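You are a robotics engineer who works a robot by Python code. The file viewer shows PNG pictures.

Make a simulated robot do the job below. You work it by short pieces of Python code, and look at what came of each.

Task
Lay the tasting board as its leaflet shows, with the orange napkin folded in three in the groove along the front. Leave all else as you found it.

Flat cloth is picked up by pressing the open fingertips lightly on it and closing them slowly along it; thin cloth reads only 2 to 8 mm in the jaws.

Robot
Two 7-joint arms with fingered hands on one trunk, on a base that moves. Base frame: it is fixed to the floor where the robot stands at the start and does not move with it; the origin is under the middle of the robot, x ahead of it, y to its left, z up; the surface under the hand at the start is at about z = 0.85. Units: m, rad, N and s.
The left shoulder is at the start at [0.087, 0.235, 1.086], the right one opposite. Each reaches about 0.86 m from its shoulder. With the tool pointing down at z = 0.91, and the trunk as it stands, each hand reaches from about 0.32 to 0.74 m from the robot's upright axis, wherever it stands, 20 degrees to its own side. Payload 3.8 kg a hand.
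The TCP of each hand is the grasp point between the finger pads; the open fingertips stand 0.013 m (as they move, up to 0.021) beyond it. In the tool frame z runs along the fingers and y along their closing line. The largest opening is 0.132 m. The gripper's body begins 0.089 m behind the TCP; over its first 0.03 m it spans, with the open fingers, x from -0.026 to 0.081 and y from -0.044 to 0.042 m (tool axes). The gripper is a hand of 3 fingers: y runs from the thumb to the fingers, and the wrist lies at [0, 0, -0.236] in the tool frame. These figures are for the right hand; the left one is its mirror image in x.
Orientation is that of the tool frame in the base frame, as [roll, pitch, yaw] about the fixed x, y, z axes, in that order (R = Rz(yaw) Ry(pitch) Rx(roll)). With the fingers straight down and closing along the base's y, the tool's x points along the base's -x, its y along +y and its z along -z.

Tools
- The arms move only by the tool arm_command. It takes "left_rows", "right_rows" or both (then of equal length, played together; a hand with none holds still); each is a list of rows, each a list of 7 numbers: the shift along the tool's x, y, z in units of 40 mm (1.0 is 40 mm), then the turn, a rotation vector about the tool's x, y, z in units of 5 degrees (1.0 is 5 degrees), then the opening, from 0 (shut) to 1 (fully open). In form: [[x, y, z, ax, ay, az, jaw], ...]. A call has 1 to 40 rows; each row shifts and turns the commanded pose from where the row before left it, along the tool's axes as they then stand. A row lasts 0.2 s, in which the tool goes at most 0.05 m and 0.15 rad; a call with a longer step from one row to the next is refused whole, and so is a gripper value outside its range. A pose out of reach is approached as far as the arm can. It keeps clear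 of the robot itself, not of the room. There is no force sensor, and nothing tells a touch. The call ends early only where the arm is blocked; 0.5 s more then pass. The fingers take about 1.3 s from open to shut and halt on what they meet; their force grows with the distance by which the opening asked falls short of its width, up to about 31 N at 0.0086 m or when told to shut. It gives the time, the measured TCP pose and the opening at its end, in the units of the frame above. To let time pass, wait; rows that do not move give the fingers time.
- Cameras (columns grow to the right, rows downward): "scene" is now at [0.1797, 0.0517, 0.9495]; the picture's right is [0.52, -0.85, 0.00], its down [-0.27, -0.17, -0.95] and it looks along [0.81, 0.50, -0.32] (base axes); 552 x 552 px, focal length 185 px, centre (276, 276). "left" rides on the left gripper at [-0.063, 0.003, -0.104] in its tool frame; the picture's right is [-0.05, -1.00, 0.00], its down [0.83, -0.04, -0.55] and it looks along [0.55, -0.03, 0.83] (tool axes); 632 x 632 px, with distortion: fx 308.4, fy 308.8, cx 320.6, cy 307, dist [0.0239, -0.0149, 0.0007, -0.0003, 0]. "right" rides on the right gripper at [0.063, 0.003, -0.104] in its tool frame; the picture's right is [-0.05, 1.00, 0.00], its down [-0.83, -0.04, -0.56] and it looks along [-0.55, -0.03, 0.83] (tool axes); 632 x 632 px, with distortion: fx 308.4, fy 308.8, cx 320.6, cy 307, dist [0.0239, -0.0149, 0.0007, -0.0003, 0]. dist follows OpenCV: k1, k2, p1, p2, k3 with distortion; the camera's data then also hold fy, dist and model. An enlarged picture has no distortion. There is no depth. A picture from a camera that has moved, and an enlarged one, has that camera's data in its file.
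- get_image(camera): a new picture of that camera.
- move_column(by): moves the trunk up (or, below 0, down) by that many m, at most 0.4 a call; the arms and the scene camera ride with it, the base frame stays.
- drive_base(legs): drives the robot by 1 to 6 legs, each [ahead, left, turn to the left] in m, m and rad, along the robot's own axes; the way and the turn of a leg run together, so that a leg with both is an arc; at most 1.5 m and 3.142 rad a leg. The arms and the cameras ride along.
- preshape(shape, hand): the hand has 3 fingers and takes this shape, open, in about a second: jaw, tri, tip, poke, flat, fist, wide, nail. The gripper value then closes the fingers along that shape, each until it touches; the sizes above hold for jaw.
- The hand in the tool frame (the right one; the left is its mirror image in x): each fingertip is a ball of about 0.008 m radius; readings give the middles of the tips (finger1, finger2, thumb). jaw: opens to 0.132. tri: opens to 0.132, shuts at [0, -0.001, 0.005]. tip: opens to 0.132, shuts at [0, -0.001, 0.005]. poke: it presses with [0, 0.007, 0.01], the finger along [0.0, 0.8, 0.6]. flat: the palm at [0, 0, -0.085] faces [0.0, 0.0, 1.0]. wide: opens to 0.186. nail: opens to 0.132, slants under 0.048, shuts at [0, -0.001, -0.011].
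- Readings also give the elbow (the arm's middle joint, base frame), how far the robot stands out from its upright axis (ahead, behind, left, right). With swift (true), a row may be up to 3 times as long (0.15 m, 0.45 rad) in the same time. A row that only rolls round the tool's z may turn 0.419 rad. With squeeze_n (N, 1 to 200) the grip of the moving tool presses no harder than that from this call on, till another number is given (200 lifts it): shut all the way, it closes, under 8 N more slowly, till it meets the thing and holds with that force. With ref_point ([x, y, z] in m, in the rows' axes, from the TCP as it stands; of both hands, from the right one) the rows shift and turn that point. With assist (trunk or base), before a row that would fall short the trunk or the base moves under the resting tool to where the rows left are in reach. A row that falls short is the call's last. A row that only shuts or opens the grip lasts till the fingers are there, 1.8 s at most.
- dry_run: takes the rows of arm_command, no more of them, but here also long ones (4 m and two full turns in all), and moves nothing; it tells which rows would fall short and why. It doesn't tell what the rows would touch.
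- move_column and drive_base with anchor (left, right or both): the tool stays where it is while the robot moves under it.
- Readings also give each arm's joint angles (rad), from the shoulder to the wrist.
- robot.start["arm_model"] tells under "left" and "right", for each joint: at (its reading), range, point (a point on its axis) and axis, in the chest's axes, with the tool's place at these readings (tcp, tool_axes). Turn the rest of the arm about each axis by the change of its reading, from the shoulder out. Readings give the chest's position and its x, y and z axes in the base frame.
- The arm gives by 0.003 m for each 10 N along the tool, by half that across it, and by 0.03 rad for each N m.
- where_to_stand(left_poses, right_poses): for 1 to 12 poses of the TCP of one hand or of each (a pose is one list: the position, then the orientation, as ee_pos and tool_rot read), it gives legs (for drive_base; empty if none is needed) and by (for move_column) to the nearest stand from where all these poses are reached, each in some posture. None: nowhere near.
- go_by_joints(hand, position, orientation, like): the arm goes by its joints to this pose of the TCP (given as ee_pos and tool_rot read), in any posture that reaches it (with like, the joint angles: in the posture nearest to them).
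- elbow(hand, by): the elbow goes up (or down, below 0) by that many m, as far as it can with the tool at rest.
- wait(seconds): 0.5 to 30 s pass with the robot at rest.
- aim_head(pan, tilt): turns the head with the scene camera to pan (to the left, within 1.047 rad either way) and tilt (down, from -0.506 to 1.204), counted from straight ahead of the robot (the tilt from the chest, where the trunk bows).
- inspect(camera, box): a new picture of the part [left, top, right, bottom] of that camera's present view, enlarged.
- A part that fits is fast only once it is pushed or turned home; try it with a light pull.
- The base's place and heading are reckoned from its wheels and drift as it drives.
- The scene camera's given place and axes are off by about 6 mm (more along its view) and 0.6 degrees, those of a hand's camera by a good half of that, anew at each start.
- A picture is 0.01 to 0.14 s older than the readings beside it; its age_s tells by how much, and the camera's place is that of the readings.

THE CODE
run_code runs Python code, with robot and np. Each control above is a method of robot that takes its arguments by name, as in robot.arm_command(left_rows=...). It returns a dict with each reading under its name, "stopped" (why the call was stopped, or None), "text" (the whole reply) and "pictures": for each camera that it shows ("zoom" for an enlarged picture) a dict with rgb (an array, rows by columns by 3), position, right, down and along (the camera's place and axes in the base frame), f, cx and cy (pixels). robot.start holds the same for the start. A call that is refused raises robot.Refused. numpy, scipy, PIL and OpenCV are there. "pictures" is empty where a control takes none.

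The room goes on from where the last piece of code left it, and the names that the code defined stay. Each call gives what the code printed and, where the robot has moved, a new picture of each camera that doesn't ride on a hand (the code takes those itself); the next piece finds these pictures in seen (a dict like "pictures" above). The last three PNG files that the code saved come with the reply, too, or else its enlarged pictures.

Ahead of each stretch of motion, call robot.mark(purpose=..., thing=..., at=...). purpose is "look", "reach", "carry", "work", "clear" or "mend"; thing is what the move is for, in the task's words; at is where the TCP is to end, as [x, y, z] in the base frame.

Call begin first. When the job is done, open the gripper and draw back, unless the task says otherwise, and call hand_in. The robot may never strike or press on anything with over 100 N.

Request:
begin()

```text
The code runs in /workdir/runs/start0.
time: 0.0
left_ee_pos: [0.3643, 0.3643, 1.0897]
left_tool_rot: [-3.142, 0.0, -3.142]
left_gripper_width: 0.1316
left_shape: jaw
left_fingertips: [[-0.0124, 0.0742, 0.005], [0.0115, 0.0743, 0.0048], [-0.0006, -0.0748, 0.0033]]
left_joint angles: [1.97, 1.838, -0.845, 1.976, -1.028, 2.011, -0.782]
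left_elbow: [0.161, 0.5333, 1.1866]
right_ee_pos: [0.3038, -0.0102, 1.0964]
right_tool_rot: [-3.14, 0.0, -3.141]
right_gripper_width: 0.1319
right_shape: jaw
right_fingertips: [[0.0128, 0.0741, 0.0047], [-0.0114, 0.0741, 0.0042], [-0.0004, -0.0749, 0.0043]]
right_joint angles: [2.299, 0.71, -0.831, 1.969, 2.135, -1.932, 0.389]
right_elbow: [0.3836, -0.2737, 1.2133]
trunk travel left (down, up): [-0.379, 0.102]
robot x, y, heading: [0.0011, -0.0005, -0.003]
stands out: [0.458, 0.28, 0.604, 0.342]
chest position: [0.0405, -0.0001, 1.0781]
chest axes: [[0.8964, 0.0, -0.4433], [0.0, 1.0, 0.0], [0.4433, 0.0, 0.8964]]
head pan, tilt: [0.55, 0.321]
at 0 s; pictures: scene
```

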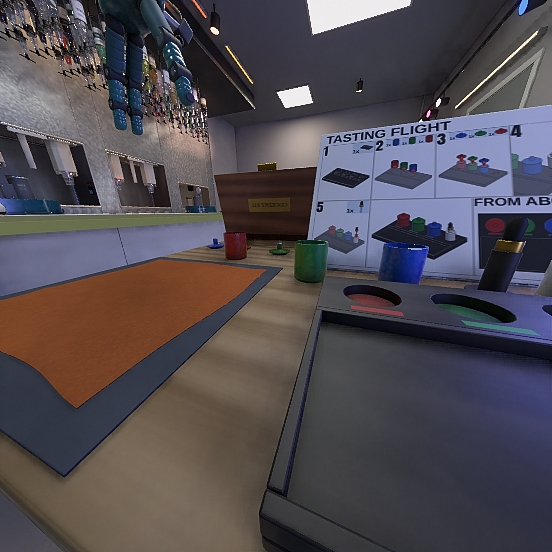

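```python
from PIL import Image
import json
print({k:v for k,v in robot.start.items() if k not in ('pictures','text')})
def save(p,name):
    Image.fromarray(p['rgb']).save(name)
for c in ['left','right']:
    r=robot.get_image(camera=c)
    p=r['pictures'][c]
    print(c,{k:v for k,v in p.items() if k!='rgb'})
    save(p,c+'0.png')
r=robot.inspect(camera='scene',box=[300,90,552,342])
p=r['pictures']['zoom'];print(p['rgb'].shape)
save(p,'z0.png')
```

```text
{'stopped': None, 'time': 0.0, 'left_ee_pos': [0.3643, 0.3643, 1.0897], 'left_tool_rot': [-3.142, 0.0, -3.142], 'left_gripper_width': 0.1316, 'left_shape': 'jaw', 'left_fingertips': [[-0.0124, 0.0742, 0.005], [0.0115, 0.0743, 0.0048], [-0.0006, -0.0748, 0.0033]], 'left_joint angles': [1.97, 1.838, -0.845, 1.976, -1.028, 2.011, -0.782], 'left_elbow': [0.161, 0.5333, 1.1866], 'right_ee_pos': [0.3038, -0.0102, 1.0964], 'right_tool_rot': [-3.14, 0.0, -3.141], 'right_gripper_width': 0.1319, 'right_shape': 'jaw', 'right_fingertips': [[0.0128, 0.0741, 0.0047], [-0.0114, 0.0741, 0.0042], [-0.0004, -0.0749, 0.0043]], 'right_joint angles': [2.299, 0.71, -0.831, 1.969, 2.135, -1.932, 0.389], 'right_elbow': [0.3836, -0.2737, 1.2133], 'trunk travel left (down, up)': [-0.379, 0.102], 'robot x, y, heading': [0.0011, -0.0005, -0.003], 'stands out': [0.458, 0.28, 0.604, 0.342], 'chest position': [0.0405, -0.0001, 1.0781], 'chest axes': [[0.8964, 0.0, -0.4433], [0.0, 1.0, 0.0], [0.4433, 0.0, 0.8964]], 'head pan, tilt': [0.55, 0.321], 'arm_model': {'left': {'at': [1.96995, 1.83766, -0.84456, 1.97641, -1.02852, 2.00992, -0.78208], 'range': [[-1.15192, 2.96706], [-0.40143, 2.56563], [-2.56563, 2.56563], [0.03491, 2.51327], [-2.86234, 2.86234], [-2.00713, 2.00713], [-3.00197, 3.00197]], 'point': [[0.02, 0.1739, 0.0], [0.0388, 0.2345, 0.0271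], [0.0417, 0.3265, 0.0568], [0.0613, 0.5326, 0.1515], [0.1037, 0.4939, 0.2331], [0.1814, 0.364, 0.3674], [0.2058, 0.364, 0.3182]], 'axis': [[0.0, -0.9553, -0.2955], [-0.3886, -0.2723, 0.8803], [-0.0305, -0.951, -0.3076], [0.9021, 0.1064, -0.4183], [-0.3836, 0.6419, -0.6639], [0.635, 0.7054, 0.315], [-0.4438, -0.0007, 0.8961]], 'slides': [False, False, False, False, False, False, False], 'tcp': [0.2863, 0.3642, 0.1556], 'tool_axes': [[-0.8961, -0.0008, -0.4438], [-0.001, 1.0, 0.0003], [0.4438, 0.0007, -0.8961]]}, 'right': {'at': [2.2979, 0.71087, -0.83147, 1.96821, 2.13471, -1.93243, 0.38921], 'range': [[-1.15192, 2.96706], [-0.40143, 2.56563], [-2.56563, 2.56563], [0.03491, 2.51327], [-2.86234, 2.86234], [-2.00713, 2.00713], [-3.00197, 3.00197]], 'point': [[0.02, -0.1739, 0.0], [0.0352, -0.2329, 0.0324], [0.1015, -0.2524, 0.1002], [0.2493, -0.2726, 0.272], [0.2202, -0.1859, 0.3118], [0.1241, -0.0108, 0.3443], [0.1485, -0.0107, 0.295]], 'axis': [[0.0, -0.9553, 0.2955], [0.6647, -0.2208, -0.7138], [0.685, -0.2015, 0.7002], [-0.6922, -0.4798, 0.5391], [-0.4748, 0.8653, 0.1606], [0.8294, 0.3788, 0.4106], [0.4435, 0.0007, -0.8963]], 'slides': [False, False, False, False, False, False, False], 'tcp': [0.2289, -0.0106, 0.1324], 'tool_axes': [[-0.8963, 0.0006, -0.4435], [0.0002, 1.0, 0.0009], [0.4435, 0.0007, -0.8963]]}}}
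left {'position': array([0.4267, 0.3668, 1.1932]), 'right': array([ 5.100e-02, -9.987e-01, -5.000e-04]), 'down': array([-0.8312, -0.0429,  0.5543]), 'along': array([-0.5537, -0.0279, -0.8323]), 'f': 308.4, 'cx': 320.6, 'cy': 307.0, 'fy': 308.8, 'dist': array([ 0.0239, -0.0149,  0.0007, -0.0003,  0.    ]), 'model': 'radial', 'age_s': 0.095}
right {'position': array([ 0.241 , -0.0068,  1.1999]), 'right': array([5.310e-02, 9.986e-01, 5.000e-04]), 'down': array([ 0.8307, -0.0444,  0.5549]), 'along': array([ 0.5541, -0.029 , -0.8319]), 'f': 308.4, 'cx': 320.6, 'cy': 307.0, 'fy': 308.8, 'dist': array([ 0.0239, -0.0149,  0.0007, -0.0003,  0.    ]), 'model': 'radial', 'age_s': 0.091}
(552, 552, 3)
at 0 s; pictures: left0.png, right0.png, z0.png
```

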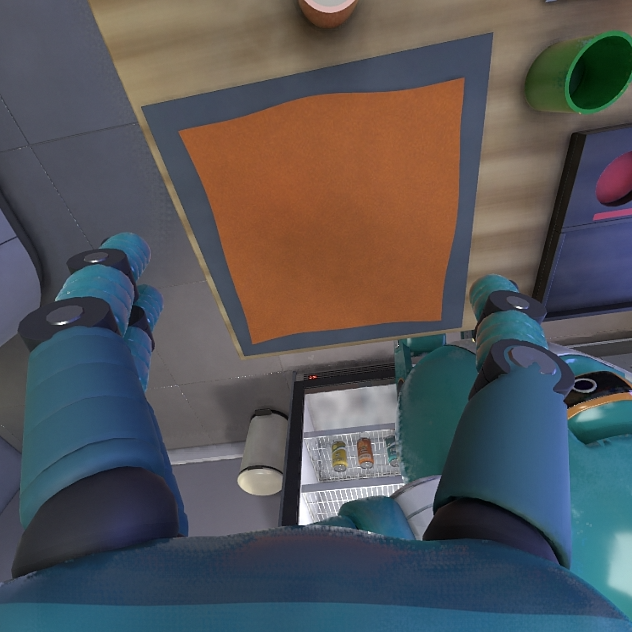

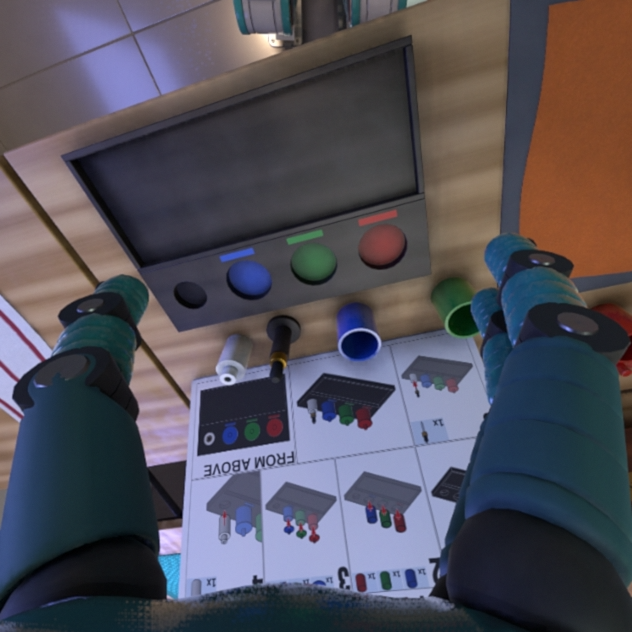

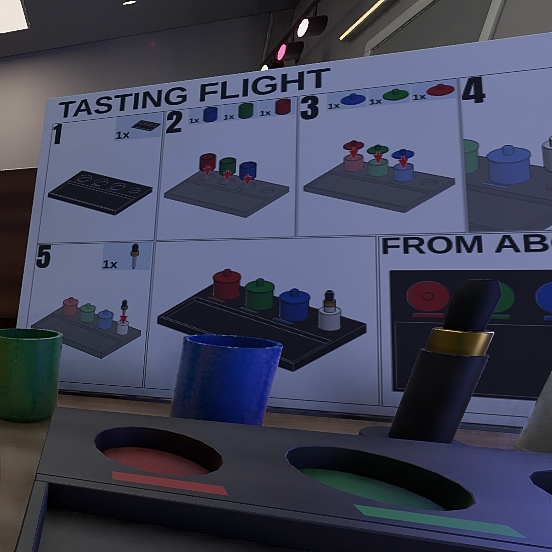

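```python
def zoom(cam,box,name,rot=False):
    r=robot.inspect(camera=cam,box=box)
    p=r['pictures']['zoom']
    im=Image.fromarray(p['rgb'])
    if rot: im=im.rotate(180)
    im.save(name)
    return p
zr1=zoom('right',[170,330,500,632],'a.png',True)
zr2=zoom('right',[160,190,440,400],'b.png',True)
zs1=zoom('scene',[190,200,350,300],'c.png')
print({k:v for k,v in zs1.items() if k!='rgb'},zs1['rgb'].shape)
```

```text
{'position': array([0.1797, 0.0517, 0.9495]), 'right': array([ 0.5229, -0.8524,  0.    ]), 'down': array([-0.269 , -0.165 , -0.9489]), 'along': array([ 0.8089,  0.4961, -0.3156]), 'f': 638.2, 'cx': 296.7, 'cy': 365.7, 'age_s': 0.098} (552, 552, 3)
at 0 s; pictures: a.png, b.png, c.png
```

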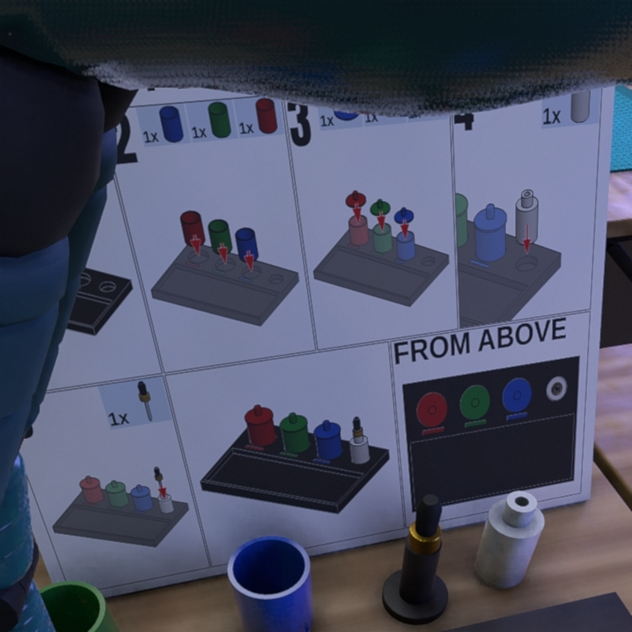

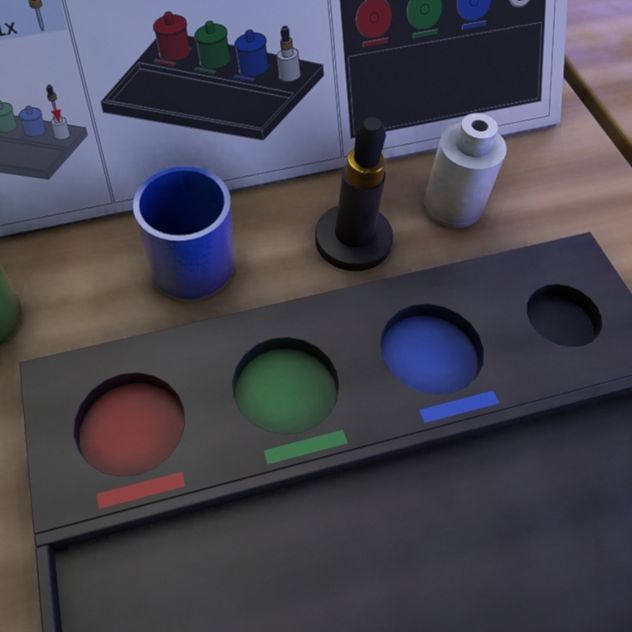

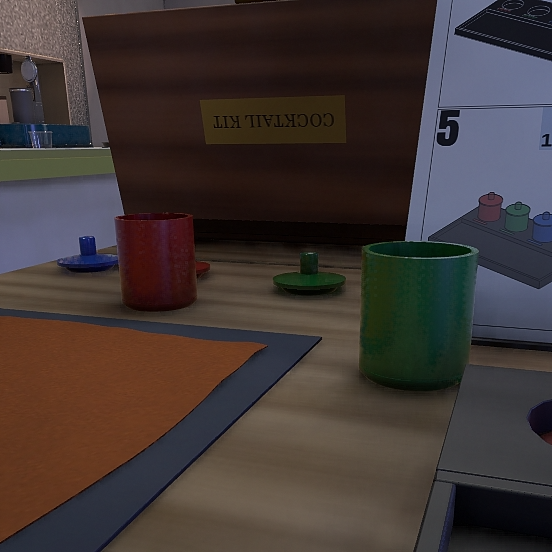

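```python
import cv2
from scipy.spatial.transform import Rotation as Rot
np.set_printoptions(precision=4,suppress=True,linewidth=160)
def ray(p,u,v):
    fx=p['f'];fy=p.get('fy',fx)
    if p.get('dist') is not None and 'dist' in p:
        K=np.array([[fx,0,p['cx']],[0,fy,p['cy']],[0,0,1.]])
        x,y=cv2.undistortPoints(np.array([[[u,v]]],float),K,np.array(p['dist'],float))[0,0]
    else:
        x=(u-p['cx'])/fx;y=(v-p['cy'])/fy
    d=x*np.array(p['right'])+y*np.array(p['down'])+np.array(p['along'])
    return np.array(p['position'],float),d/np.linalg.norm(d)
def onz(p,u,v,z):
    o,d=ray(p,u,v);return o+d*(z-o[2])/d[2]
def proj(p,X):
    X=np.atleast_2d(X)-np.array(p['position'])
    c=np.stack([X@np.array(p['right']),X@np.array(p['down']),X@np.array(p['along'])],1)
    x=c[:,0]/c[:,2];y=c[:,1]/c[:,2]
    if 'dist' in p and p['dist'] is not None:
        k1,k2,p1,p2,k3=p['dist'];r2=x*x+y*y
        rad=1+k1*r2+k2*r2**2+k3*r2**3
        x,y=x*rad+2*p1*x*y+p2*(r2+2*x*x),y*rad+p1*(r2+2*y*y)+2*p2*x*y
    return np.stack([x*p['f']+p['cx'],y*p.get('fy',p['f'])+p['cy']],1)
def tri(*obs):
    A=np.zeros((3,3));b=np.zeros(3);rs=[]
    for p,u,v in obs:
        o,d=ray(p,u,v);M=np.eye(3)-np.outer(d,d);A+=M;b+=M@o;rs.append((o,M))
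    X=np.linalg.solve(A,b)
    return X,[float(np.linalg.norm(M@(X-o))) for o,M in rs]
L0=robot.get_image(camera='left')['pictures']['left']
R0=robot.get_image(camera='right')['pictures']['right']
S0=robot.get_image(camera='scene')['pictures']['scene']
print('mat corner far right',tri((L0,492,33),(S0,281,267)))
print('mat near right',tri((L0,463,327),(S0,65,476)))
print('nap far right',tri((L0,464,78),(S0,266,270)))
print('nap near right',tri((L0,441,320),(S0,76,407)))
print('board near left top',tri((R0,411,36),(S0,262,515)))
print('board far left top',tri((R0,431,274),(S0,326,278),(L0,584,132)))
for n,(u,v) in dict(nap_fl=(179,131),nap_fr=(464,78),nap_nr=(441,320),nap_nl=(252,344),mfl=(141,106),mfr=(492,33),mnr=(463,327),mnl=(245,356)).items():
    print(n,onz(L0,u,v,0.852))
for n,(u,v) in dict(b_nl=(411,36),b_nr=(62,155),b_fr=(179,331),b_fl=(431,274),red=(382,245),green=(313,263),blue=(249,279),bot=(190,294)).items():
    print(n,onz(R0,u,v,0.87))
Image.fromarray(L0['rgb']).resize((1264,1264),Image.LANCZOS).save('a.png')
Image.fromarray(R0['rgb']).resize((1264,1264),Image.LANCZOS).save('b.png')
Image.fromarray(S0['rgb']).resize((1104,1104),Image.LANCZOS).save('c.png')
```

```text
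mat corner far right (array([0.4809, 0.226 , 0.8519]), [0.000966128691402391, 0.0009661286914024739])
mat near right (array([0.1728, 0.1527, 0.8452]), [0.0009289369748833551, 0.0009289369748833761])
nap far right (array([0.4498, 0.2401, 0.8516]), [0.0009380172046395284, 0.0009380172046395844])
nap near right (array([0.1845, 0.1876, 0.8469]), [0.0009351246481189177, 0.0009351246481189168])
board near left top (array([0.2021, 0.0696, 0.8676]), [0.0005305717099318246, 0.0005305717099318843])
board far left top (array([0.4185, 0.1193, 0.8662]), [0.004087832285047613, 0.0014695489769531982, 0.005360553395037801])
nap_fl [0.395  0.5012 0.852 ]
nap_fr [0.4492 0.2411 0.852 ]
nap_nr [0.187  0.1904 0.852 ]
nap_nl [0.1307 0.4509 0.852 ]
mfl [0.4134 0.532  0.852 ]
mfr [0.4803 0.2269 0.852 ]
mnr [0.1768 0.157  0.852 ]
mnl [0.1069 0.4628 0.852 ]
b_nl [0.2024 0.0685 0.87  ]
b_nr [ 0.2722 -0.257   0.87  ]
b_fr [ 0.4893 -0.211   0.87  ]
b_fl [0.4204 0.1162 0.87  ]
red [0.3802 0.0556 0.87  ]
green [ 0.3983 -0.0239  0.87  ]
blue [ 0.4154 -0.1027  0.87  ]
bot [ 0.4326 -0.1797  0.87  ]
at 0 s; pictures: a.png, b.png, c.png
```

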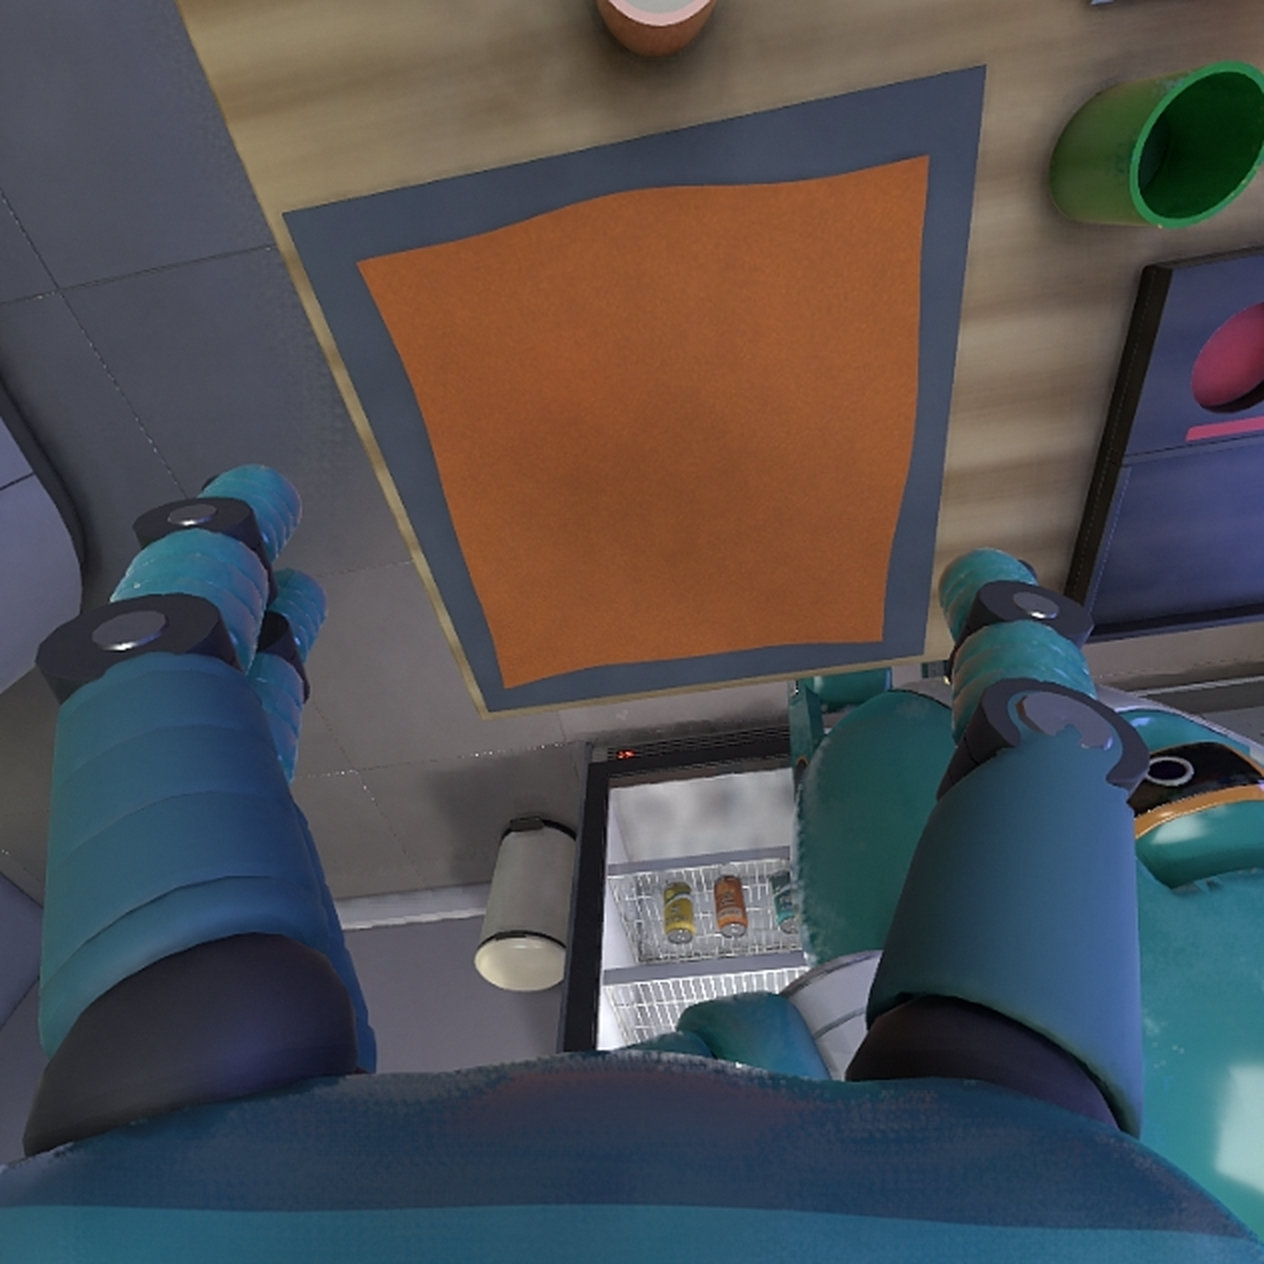

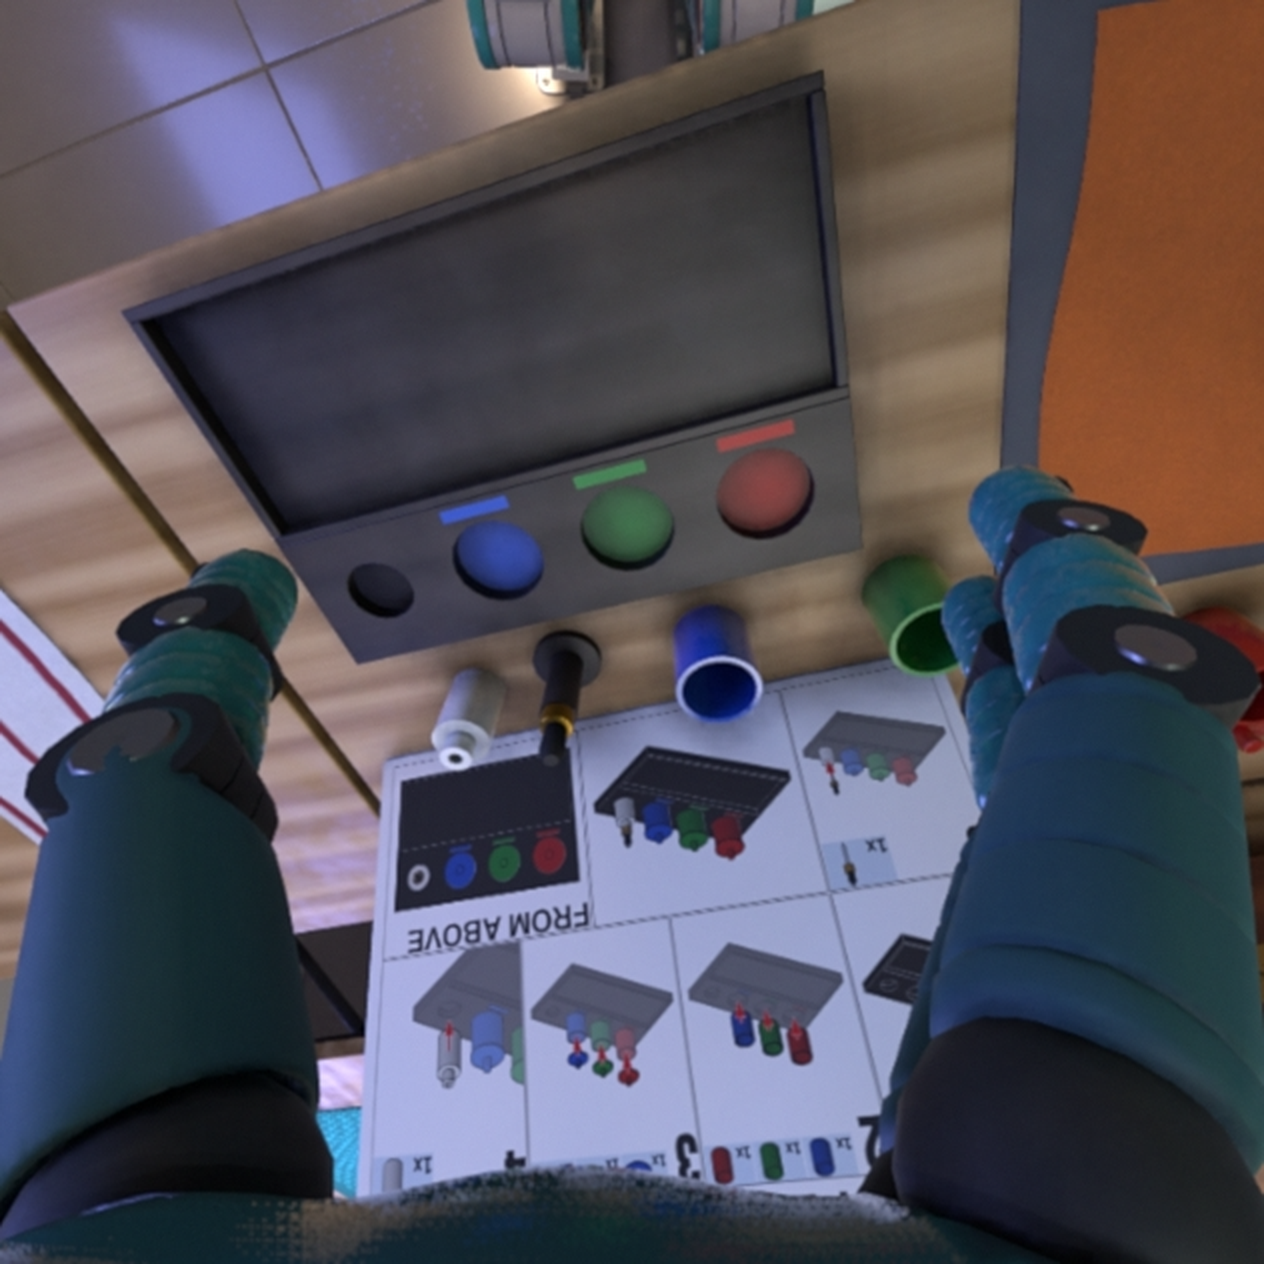

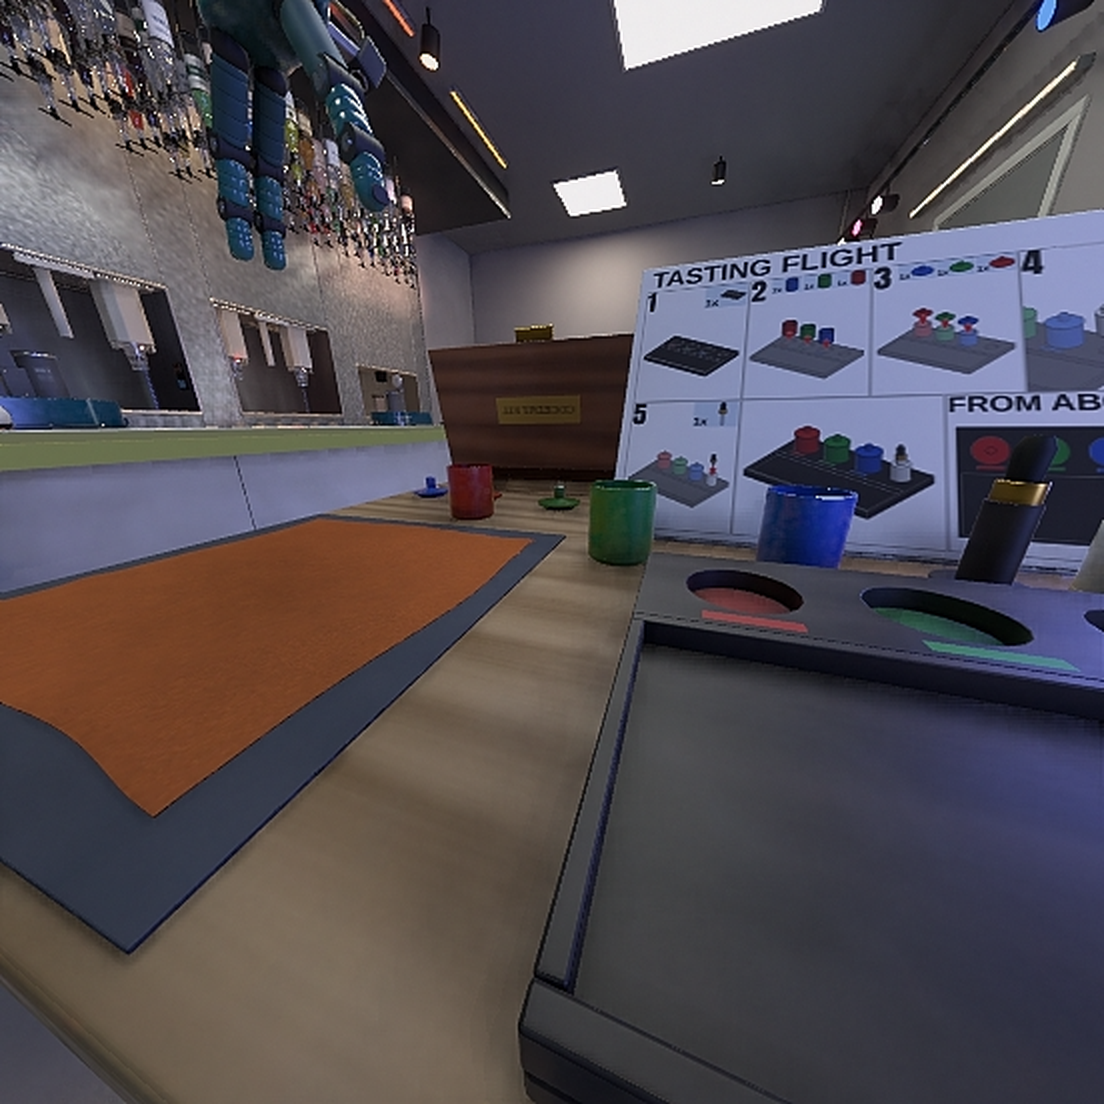

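```python
zs2=zoom('scene',[200,215,300,275],'a.png')
zs3=zoom('scene',[280,215,440,310],'b.png')
zs4=zoom('scene',[440,200,552,312],'c.png')
for z in (zs2,zs3,zs4): print({k:v for k,v in z.items() if k in('f','cx','cy')})
```

```text
{'f': 1021.1, 'cx': 419.5, 'cy': 447.1}
{'f': 638.2, 'cx': -13.8, 'cy': 322.6}
{'f': 911.7, 'cx': -808.3, 'cy': 374.6}
at 0 s; pictures: a.png, b.png, c.png
```

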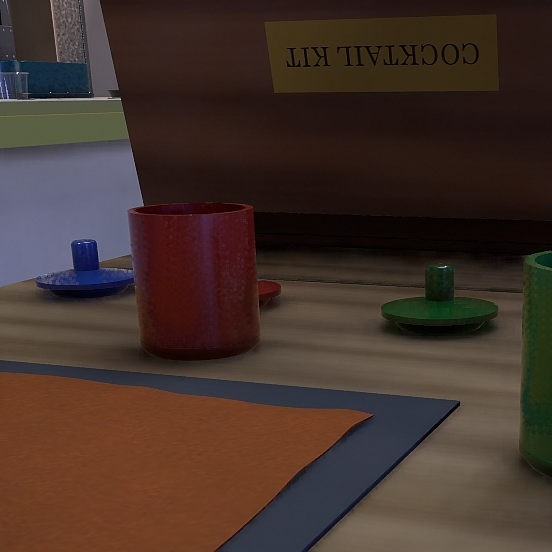

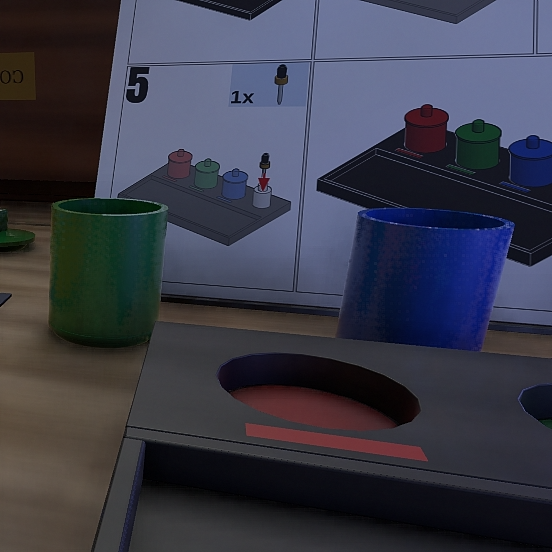

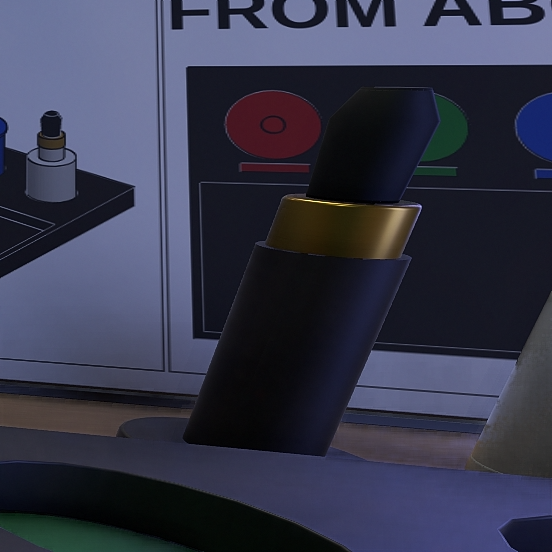

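```python
zr3=zoom('right',[200,290,400,400],'a.png')
zr4=zoom('right',[160,190,420,330],'b.png')
zl1=zoom('left',[472,0,632,240],'c.png')
for z in (zr3,zr4,zl1): print({k:v for k,v in z.items() if k!='rgb'})
```

```text
{'position': array([ 0.241 , -0.0068,  1.1999]), 'right': array([0.0531, 0.9986, 0.0005]), 'down': array([ 0.8307, -0.0444,  0.5549]), 'along': array([ 0.5541, -0.029 , -0.8319]), 'f': 977.1, 'cx': 380.7, 'cy': 196.0, 'age_s': 0.091}
{'position': array([ 0.241 , -0.0068,  1.1999]), 'right': array([0.0531, 0.9986, 0.0005]), 'down': array([ 0.8307, -0.0444,  0.5549]), 'along': array([ 0.5541, -0.029 , -0.8319]), 'f': 753.0, 'cx': 389.7, 'cy': 430.2, 'age_s': 0.091}
{'position': array([0.4267, 0.3668, 1.1932]), 'right': array([ 0.051 , -0.9987, -0.0005]), 'down': array([-0.8312, -0.0429,  0.5543]), 'along': array([-0.5537, -0.0279, -0.8323]), 'f': 792.9, 'cx': -223.1, 'cy': 802.9, 'age_s': 0.095}
at 0 s; pictures: a.png, b.png, c.png
```

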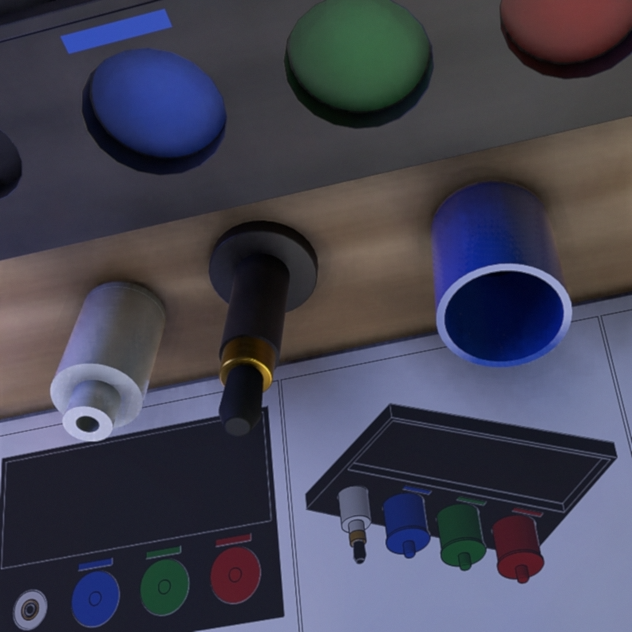

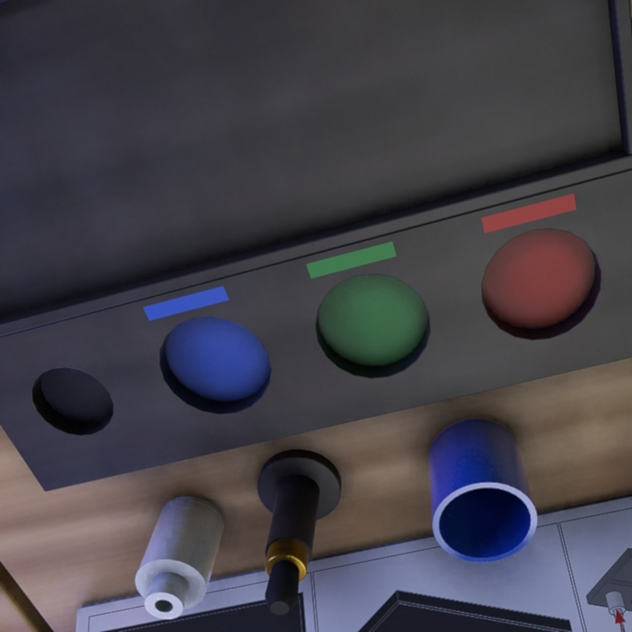

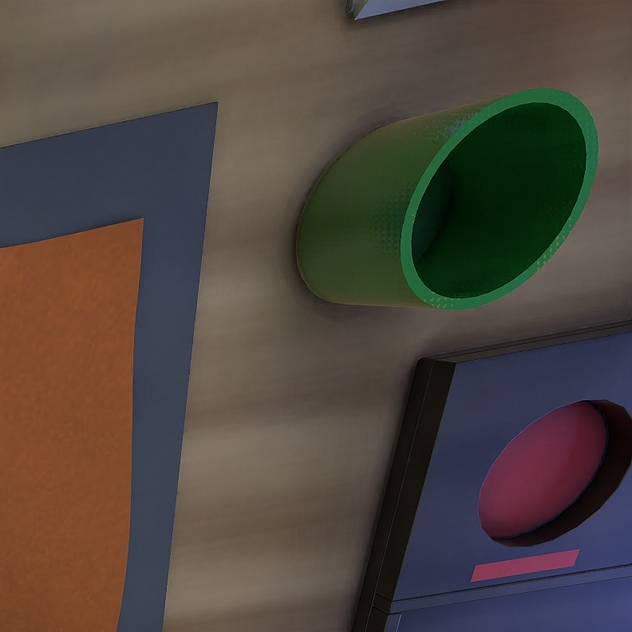

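```python
from scipy.optimize import least_squares
P={'b_fl_top':[(zl1,455,362),(zs3,156,322),(R0,431,274)],
'lab_fl':[(zl1,475,565),(zr4,576,210),(zs3,246,424)],
'lab_nl':[(zl1,471,582),(zr4,574,194),(zs3,247,435)],
'lab_fr':[(zl1,580,549),(zr4,485,233),(zs3,423,447)],
'lab_nr':[(zl1,575,567),(zr4,482,217),(zs3,427,461)],
'mat_fr':[(zl1,217,101),(zs2,460,402)],
'nap_fr':[(zl1,144,218),(zs2,373,414)],
'drop_top':[(zr3,238,426),(zs4,396,88)],
}
for k,v in P.items():
    print(k,tri(*v), tri(*v[:2])[0])
def fitc(p,pts,z):
    X=np.array([onz(p,u,v,z) for u,v in pts])[:,:2]
    A=np.c_[2*X,np.ones(len(X))];s=np.linalg.lstsq(A,(X**2).sum(1),rcond=None)[0]
    c=s[:2];r=np.sqrt(s[2]+c@c)
    return c,r,np.abs(np.linalg.norm(X-c,axis=1)-r).max()
for z in (0.90,0.905,0.91):
    print('green rim',z,fitc(zl1,[(401,245),(418,186),(470,120),(541,88),(588,108),(599,155),(575,225),(520,287),(455,310),(415,292)],z))
    print('blue rim',z,fitc(zr3,[(436,318),(455,280),(502,264),(550,277),(572,313),(555,350),(507,367),(458,353)],z))
for z in (0.866,0.868,0.87):
    print('red',fitc(zr4,[(482,288),(500,245),(548,228),(590,243),(601,278),(580,321),(535,339),(495,322)],z))
    print('redL',fitc(zl1,[(478,505),(497,455),(540,417),(597,400),(628,410),(610,498),(570,532),(520,547),(488,535)],z))
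    print('green',fitc(zr4,[(316,326),(333,288),(372,274),(413,287),(430,324),(414,362),(375,378),(333,363)],z))
    print('blue',fitc(zr4,[(160,362),(173,329),(208,317),(250,332),(271,370),(257,402),(221,414),(180,399)],z))
    print('bot',fitc(zr4,[(33,395),(42,374),(64,367),(97,380),(113,408),(104,428),(81,435),(48,422)],z))
print('leaflet corner',onz(zl1,355,20,0.85),onz(R0,193,380,0.85),onz(R0,470,333,0.85))
print('red cup base near',onz(zs2,200,360,0.85),onz(L0,327,28,0.85))
print('fridge',onz(L0,300,372,0),onz(L0,395,366,0),onz(L0,268,409,0))
```

```text
b_fl_top (array([0.4168, 0.1191, 0.8695]), [0.005096765806612057, 0.0012399588829390626, 0.004564018038708351]) [0.4141 0.1206 0.8699]
lab_fl (array([0.3457, 0.0726, 0.8691]), [0.0047151667638876205, 0.004065703307422664, 0.00120434969715042]) [0.3456 0.0723 0.8672]
lab_nl (array([0.3387, 0.0711, 0.8695]), [0.00447112179067426, 0.003895961226235735, 0.0011864105125251807]) [0.3385 0.0707 0.8675]
lab_fr (array([0.3541, 0.0329, 0.8694]), [0.005029054325722947, 0.0041103509147452175, 0.0016388955269108847]) [0.3539 0.0322 0.8666]
lab_nr (array([0.3468, 0.0317, 0.8697]), [0.004458582513691762, 0.00414862953382705, 0.0014759033726844983]) [0.3466 0.0306 0.8672]
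mat_fr (array([0.4828, 0.2233, 0.8496]), [0.0023822475166700263, 0.002382247516670081]) [0.4828 0.2233 0.8496]
nap_fr (array([0.4509, 0.2387, 0.8511]), [0.0020766852853337267, 0.002076685285333724]) [0.4509 0.2387 0.8511]
drop_top (array([ 0.5111, -0.0718,  0.9456]), [0.002429541566420873, 0.0024295415664209057]) [ 0.5111 -0.0718  0.9456]
green rim 0.9 (array([0.4545, 0.155 ]), np.float64(0.02613201678804455), np.float64(0.00026271299477472615))
blue rim 0.9 (array([0.5021, 0.0293]), np.float64(0.027286504038011413), np.float64(0.0010925043572560522))
green rim 0.905 (array([0.454 , 0.1586]), np.float64(0.02568638212248749), np.float64(0.00025823289595080373))
blue rim 0.905 (array([0.4977, 0.0287]), np.float64(0.026831577328481994), np.float64(0.0010742898798196607))
green rim 0.91 (array([0.4535, 0.1622]), np.float64(0.02524074745694076), np.float64(0.0002537527971380425))
blue rim 0.91 (array([0.4933, 0.0281]), np.float64(0.02637665061894104), np.float64(0.0010560754023668899))
red (array([0.3849, 0.0574]), np.float64(0.02812104770677687), np.float64(0.0006862005069802127))
redL (array([0.3769, 0.0613]), np.float64(0.02717425328895451), np.float64(0.0005198145825497415))
green (array([ 0.4029, -0.0233]), np.float64(0.028031434515082932), np.float64(0.0005670308733340505))
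blue (array([ 0.4207, -0.1042]), np.float64(0.027855927730705086), np.float64(0.0001726626823437584))
bot (array([ 0.4371, -0.1819]), np.float64(0.02044187591423117), np.float64(0.00033311495671483823))
red (array([0.384, 0.057]), np.float64(0.027952607768433484), np.float64(0.0006820902913069367))
redL (array([0.3772, 0.0631]), np.float64(0.027008151496233014), np.float64(0.0005166372318031083))
green (array([ 0.4019, -0.0232]), np.float64(0.02786353134338511), np.float64(0.0005636344619935375))
blue (array([ 0.4196, -0.1036]), np.float64(0.027689075812579022), np.float64(0.00017162846442241725))
bot (array([ 0.4359, -0.1808]), np.float64(0.020319432812018562), np.float64(0.0003311196589805866))
red (array([0.3832, 0.0566]), np.float64(0.027784167830086866), np.float64(0.0006779800756302988))
redL (array([0.3775, 0.065 ]), np.float64(0.02684204970351381), np.float64(0.0005134598810539806))
green (array([ 0.401 , -0.0231]), np.float64(0.027695628171689964), np.float64(0.0005602380506496765))
blue (array([ 0.4185, -0.1031]), np.float64(0.0275222238944546), np.float64(0.00017059424650094773))
bot (array([ 0.4347, -0.1798]), np.float64(0.02019698970981284), np.float64(0.0003291243612408047))
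leaflet corner [0.5024 0.1893 0.85  ] [ 0.6038 -0.2314  0.85  ] [0.5303 0.1932 0.85  ]
red cup base near [0.4848 0.3457 0.85  ] [0.4764 0.3642 0.85  ]
fridge [-0.7932  0.4163  0.    ] [-0.7222 -0.0871  0.    ] [-1.1081  0.6012  0.    ]
at 0 s; pictures: none, as the robot has not moved
```

```python
TH=np.radians(12.5)
def C2B(a,b,z): return np.array([a*np.cos(TH)-b*np.sin(TH),a*np.sin(TH)+b*np.cos(TH),z])
def B2C(p): return np.array([p[0]*np.cos(TH)+p[1]*np.sin(TH),-p[0]*np.sin(TH)+p[1]*np.cos(TH),p[2]])
def onb(p,u,v,b):
    o,d=ray(p,u,v);o=B2C(o);d=B2C(d);return o+d*(b-o[1])/d[1]
print('leaflet right edge',B2C(onz(R0,193,380,0.85)),onb(R0,180,597,-0.356),onb(R0,186,480,-0.356))
print('leaflet left', B2C(onz(zl1,355,20,0.85)))
for n,(u,v) in dict(blue=(85,292),green=(440,327),red=(245,300),kit=(400,280),kit2=(300,272)).items(): print(n,B2C(onz(zs2,u,v,0.85)))
AM=robot.start['arm_model']
def fk(hand,q,st,all_=False):
    m=AM[hand];R=np.eye(3);t=np.zeros(3);pts=[]
    for i in range(7):
        ax=np.array(m['axis'][i]);pt=np.array(m['point'][i])
        pts.append(R@pt+t)
        Ri=Rot.from_rotvec(ax/np.linalg.norm(ax)*(q[i]-m['at'][i])).as_matrix()
        t=R@(pt-Ri@pt)+t;R=R@Ri
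    Cx=np.array(st['chest axes']).T;c=np.array(st['chest position'])
    p=Cx@(R@np.array(m['tcp'])+t)+c;Rt=Cx@R@np.array(m['tool_axes']).T
    if all_: return p,Rt,[Cx@x+c for x in pts]
    return p,Rt
ST=robot.start
for h in ('left','right'):
    p,R,pts=fk(h,ST[h+'_joint angles'],ST,True);print(p,R.round(2).tolist(),np.array(pts))
def Rdown(yaw,pitch=0,roll=0):
    # yaw in counter frame (deg) of tool x; tilts about counter b (pitch) and a (roll)
    return (Rot.from_euler('z',TH)*Rot.from_euler('y',pitch,degrees=True)*Rot.from_euler('x',roll,degrees=True)*Rot.from_euler('z',yaw,degrees=True)*Rot.from_euler('x',np.pi)).as_matrix()
def pose(h,st=None):
    st=st or ST
    return np.array(st[h+'_ee_pos']),Rot.from_euler('xyz',st[h+'_tool_rot']).as_matrix()
def rows_from(p0,R0_,traj):
    rows=[];p=p0.copy();R=R0_.copy()
    for (p1,R1,j) in traj:
        s=R.T@(p1-p)/0.04;w=Rot.from_matrix(R.T@R1).as_rotvec()/np.radians(5)
        rows.append([*map(float,s),*map(float,w),float(np.clip(j,0,1))]);p,R=p1,R1
    return rows
def dry(h,wps,st=None):
    p,R=pose(h,st)
    r=robot.dry_run(**{h+'_rows':rows_from(p,R,[(a,b,0.6) for a,b in wps])})
    return r['text']
print(dry('right',[(C2B(0.4915,-0.079,0.99),Rdown(180)),(C2B(0.4915,-0.079,0.89),Rdown(180)),(C2B(0.387,-0.192,0.95),Rdown(180)),(C2B(0.387,-0.192,0.89),Rdown(180)),(C2B(0.478,0.057,0.97),Rdown(180)),(C2B(0.478,0.057,0.89),Rdown(180)),(C2B(0.387,-0.11,0.89),Rdown(180)),(C2B(0.486,-0.256,0.90),Rdown(180))]))
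for mid in (90,270):
  print(mid,dry('left',[(C2B(0.48,0.27,1.05),Rdown(mid)),(C2B(0.52,0.252,1.0),Rdown(0)),(C2B(0.571,0.252,0.89),Rdown(0)),(C2B(0.387,-0.027,0.89),Rdown(0)),(C2B(0.66,0.42,0.87),Rdown(0))]))
```

```text
leaflet right edge [ 0.5394 -0.3566  0.85  ] [ 0.6695 -0.356   1.0808] [ 0.6065 -0.356   0.9736]
leaflet left [0.5314 0.0761 0.85  ]
blue [0.6715 0.3798 0.85  ]
green [0.6445 0.1591 0.85  ]
red [0.6785 0.2817 0.85  ]
kit [0.7699 0.2252 0.85  ]
kit2 [0.779  0.2963 0.85  ]
[0.3659 0.3644 1.0906] [[-1.0, -0.0, -0.0], [-0.0, 1.0, 0.0], [0.0, 0.0, -1.0]] [[0.0584 0.1738 1.0692]
 [0.0873 0.2344 1.0852]
 [0.103  0.3264 1.1105]
 [0.1625 0.5325 1.1867]
 [0.2367 0.4939 1.2411]
 [0.366  0.3641 1.327 ]
 [0.366  0.3641 1.2721]]
[ 0.3039 -0.0104  1.0955] [[-1.0, -0.0, 0.0], [-0.0, 1.0, 0.0], [-0.0, 0.0, -1.0]] [[ 0.0584 -0.174   1.0692]
 [ 0.0864 -0.233   1.0916]
 [ 0.1759 -0.2524  1.123 ]
 [ 0.3845 -0.2724  1.2117]
 [ 0.3758 -0.1857  1.2603]
 [ 0.3036 -0.0107  1.3319]
 [ 0.3037 -0.0106  1.2769]]
every row is in reach
right fingertips at the last pose, as now bent (base frame): [[0.502, -0.075, 0.894], [0.526, -0.07, 0.894], [0.546, -0.218, 0.895]]
90 left hand would fall short: row 2, 3, 4, 5 (row 2: joint 6, 7 at its end (1 is at the shoulder); short by 0.031 m and 0.716 rad; another posture of the arm reaches the last pose; with assist the robot looks for a place from which the rows are in reach)
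left fingertips at the last pose, as now bent (base frame): [[0.559, 0.478, 0.867], [0.582, 0.483, 0.867], [0.538, 0.626, 0.868]]
270 every row is in reach
left fingertips at the last pose, as now bent (base frame): [[0.559, 0.478, 0.867], [0.582, 0.483, 0.867], [0.538, 0.626, 0.868]]
at 0 s; pictures: scene
```

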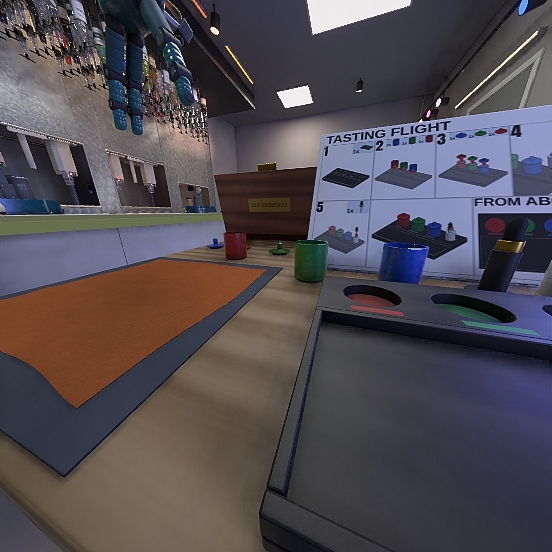

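```python
def overlay(p,circles=(),pts=(),lines=(),balls=(),scale=1):
    im=np.ascontiguousarray(p['rgb']).copy()
    if scale!=1: im=cv2.resize(im,None,fx=scale,fy=scale,interpolation=cv2.INTER_CUBIC)
    def S(q): return ((q+0.5)*scale-0.5)
    t=np.linspace(0,2*np.pi,48,endpoint=False)
    def dots(X,col):
        for q in S(proj(p,X)):
            if np.all(np.abs(q)<5000): cv2.circle(im,(int(round(q[0])),int(round(q[1]))),1,col,-1)
    for c,r in circles: dots(np.array(c)+r*np.c_[np.cos(t),np.sin(t),0*t],(255,255,0))
    for c,r in balls:
        d=np.array(c)-p['position'];d/=np.linalg.norm(d);e1=np.cross(d,p['right']);e1/=np.linalg.norm(e1);e2=np.cross(d,e1)
        dots(np.array(c)+r*(np.outer(np.cos(t),e1)+np.outer(np.sin(t),e2)),(255,0,255))
    for X in pts:
        q=S(proj(p,X))[0];cv2.drawMarker(im,(int(round(q[0])),int(round(q[1]))),(0,255,255),cv2.MARKER_CROSS,9,1)
    for A,B in lines: dots(np.linspace(A,B,40),(0,255,0))
    return im
def gam(im,g=0.6): return (255*(im/255.)**g).astype(np.uint8)
ims=[]
for h,boxes in (('right',([50,240,190,380],[440,210,580,350])),('left',([60,210,200,350],[440,250,580,390]))):
    p,R=pose(h);row=[]
    for b in boxes:
        z=robot.inspect(camera=h,box=b)['pictures']['zoom']
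        row.append(overlay(z,balls=[(p+R@np.array(t),0.008) for t in ST[h+'_fingertips']]))
    ims.append(np.hstack(row))
Image.fromarray(np.vstack(ims)).save('a.png')
```

```text
at 0 s; pictures: a.png
```

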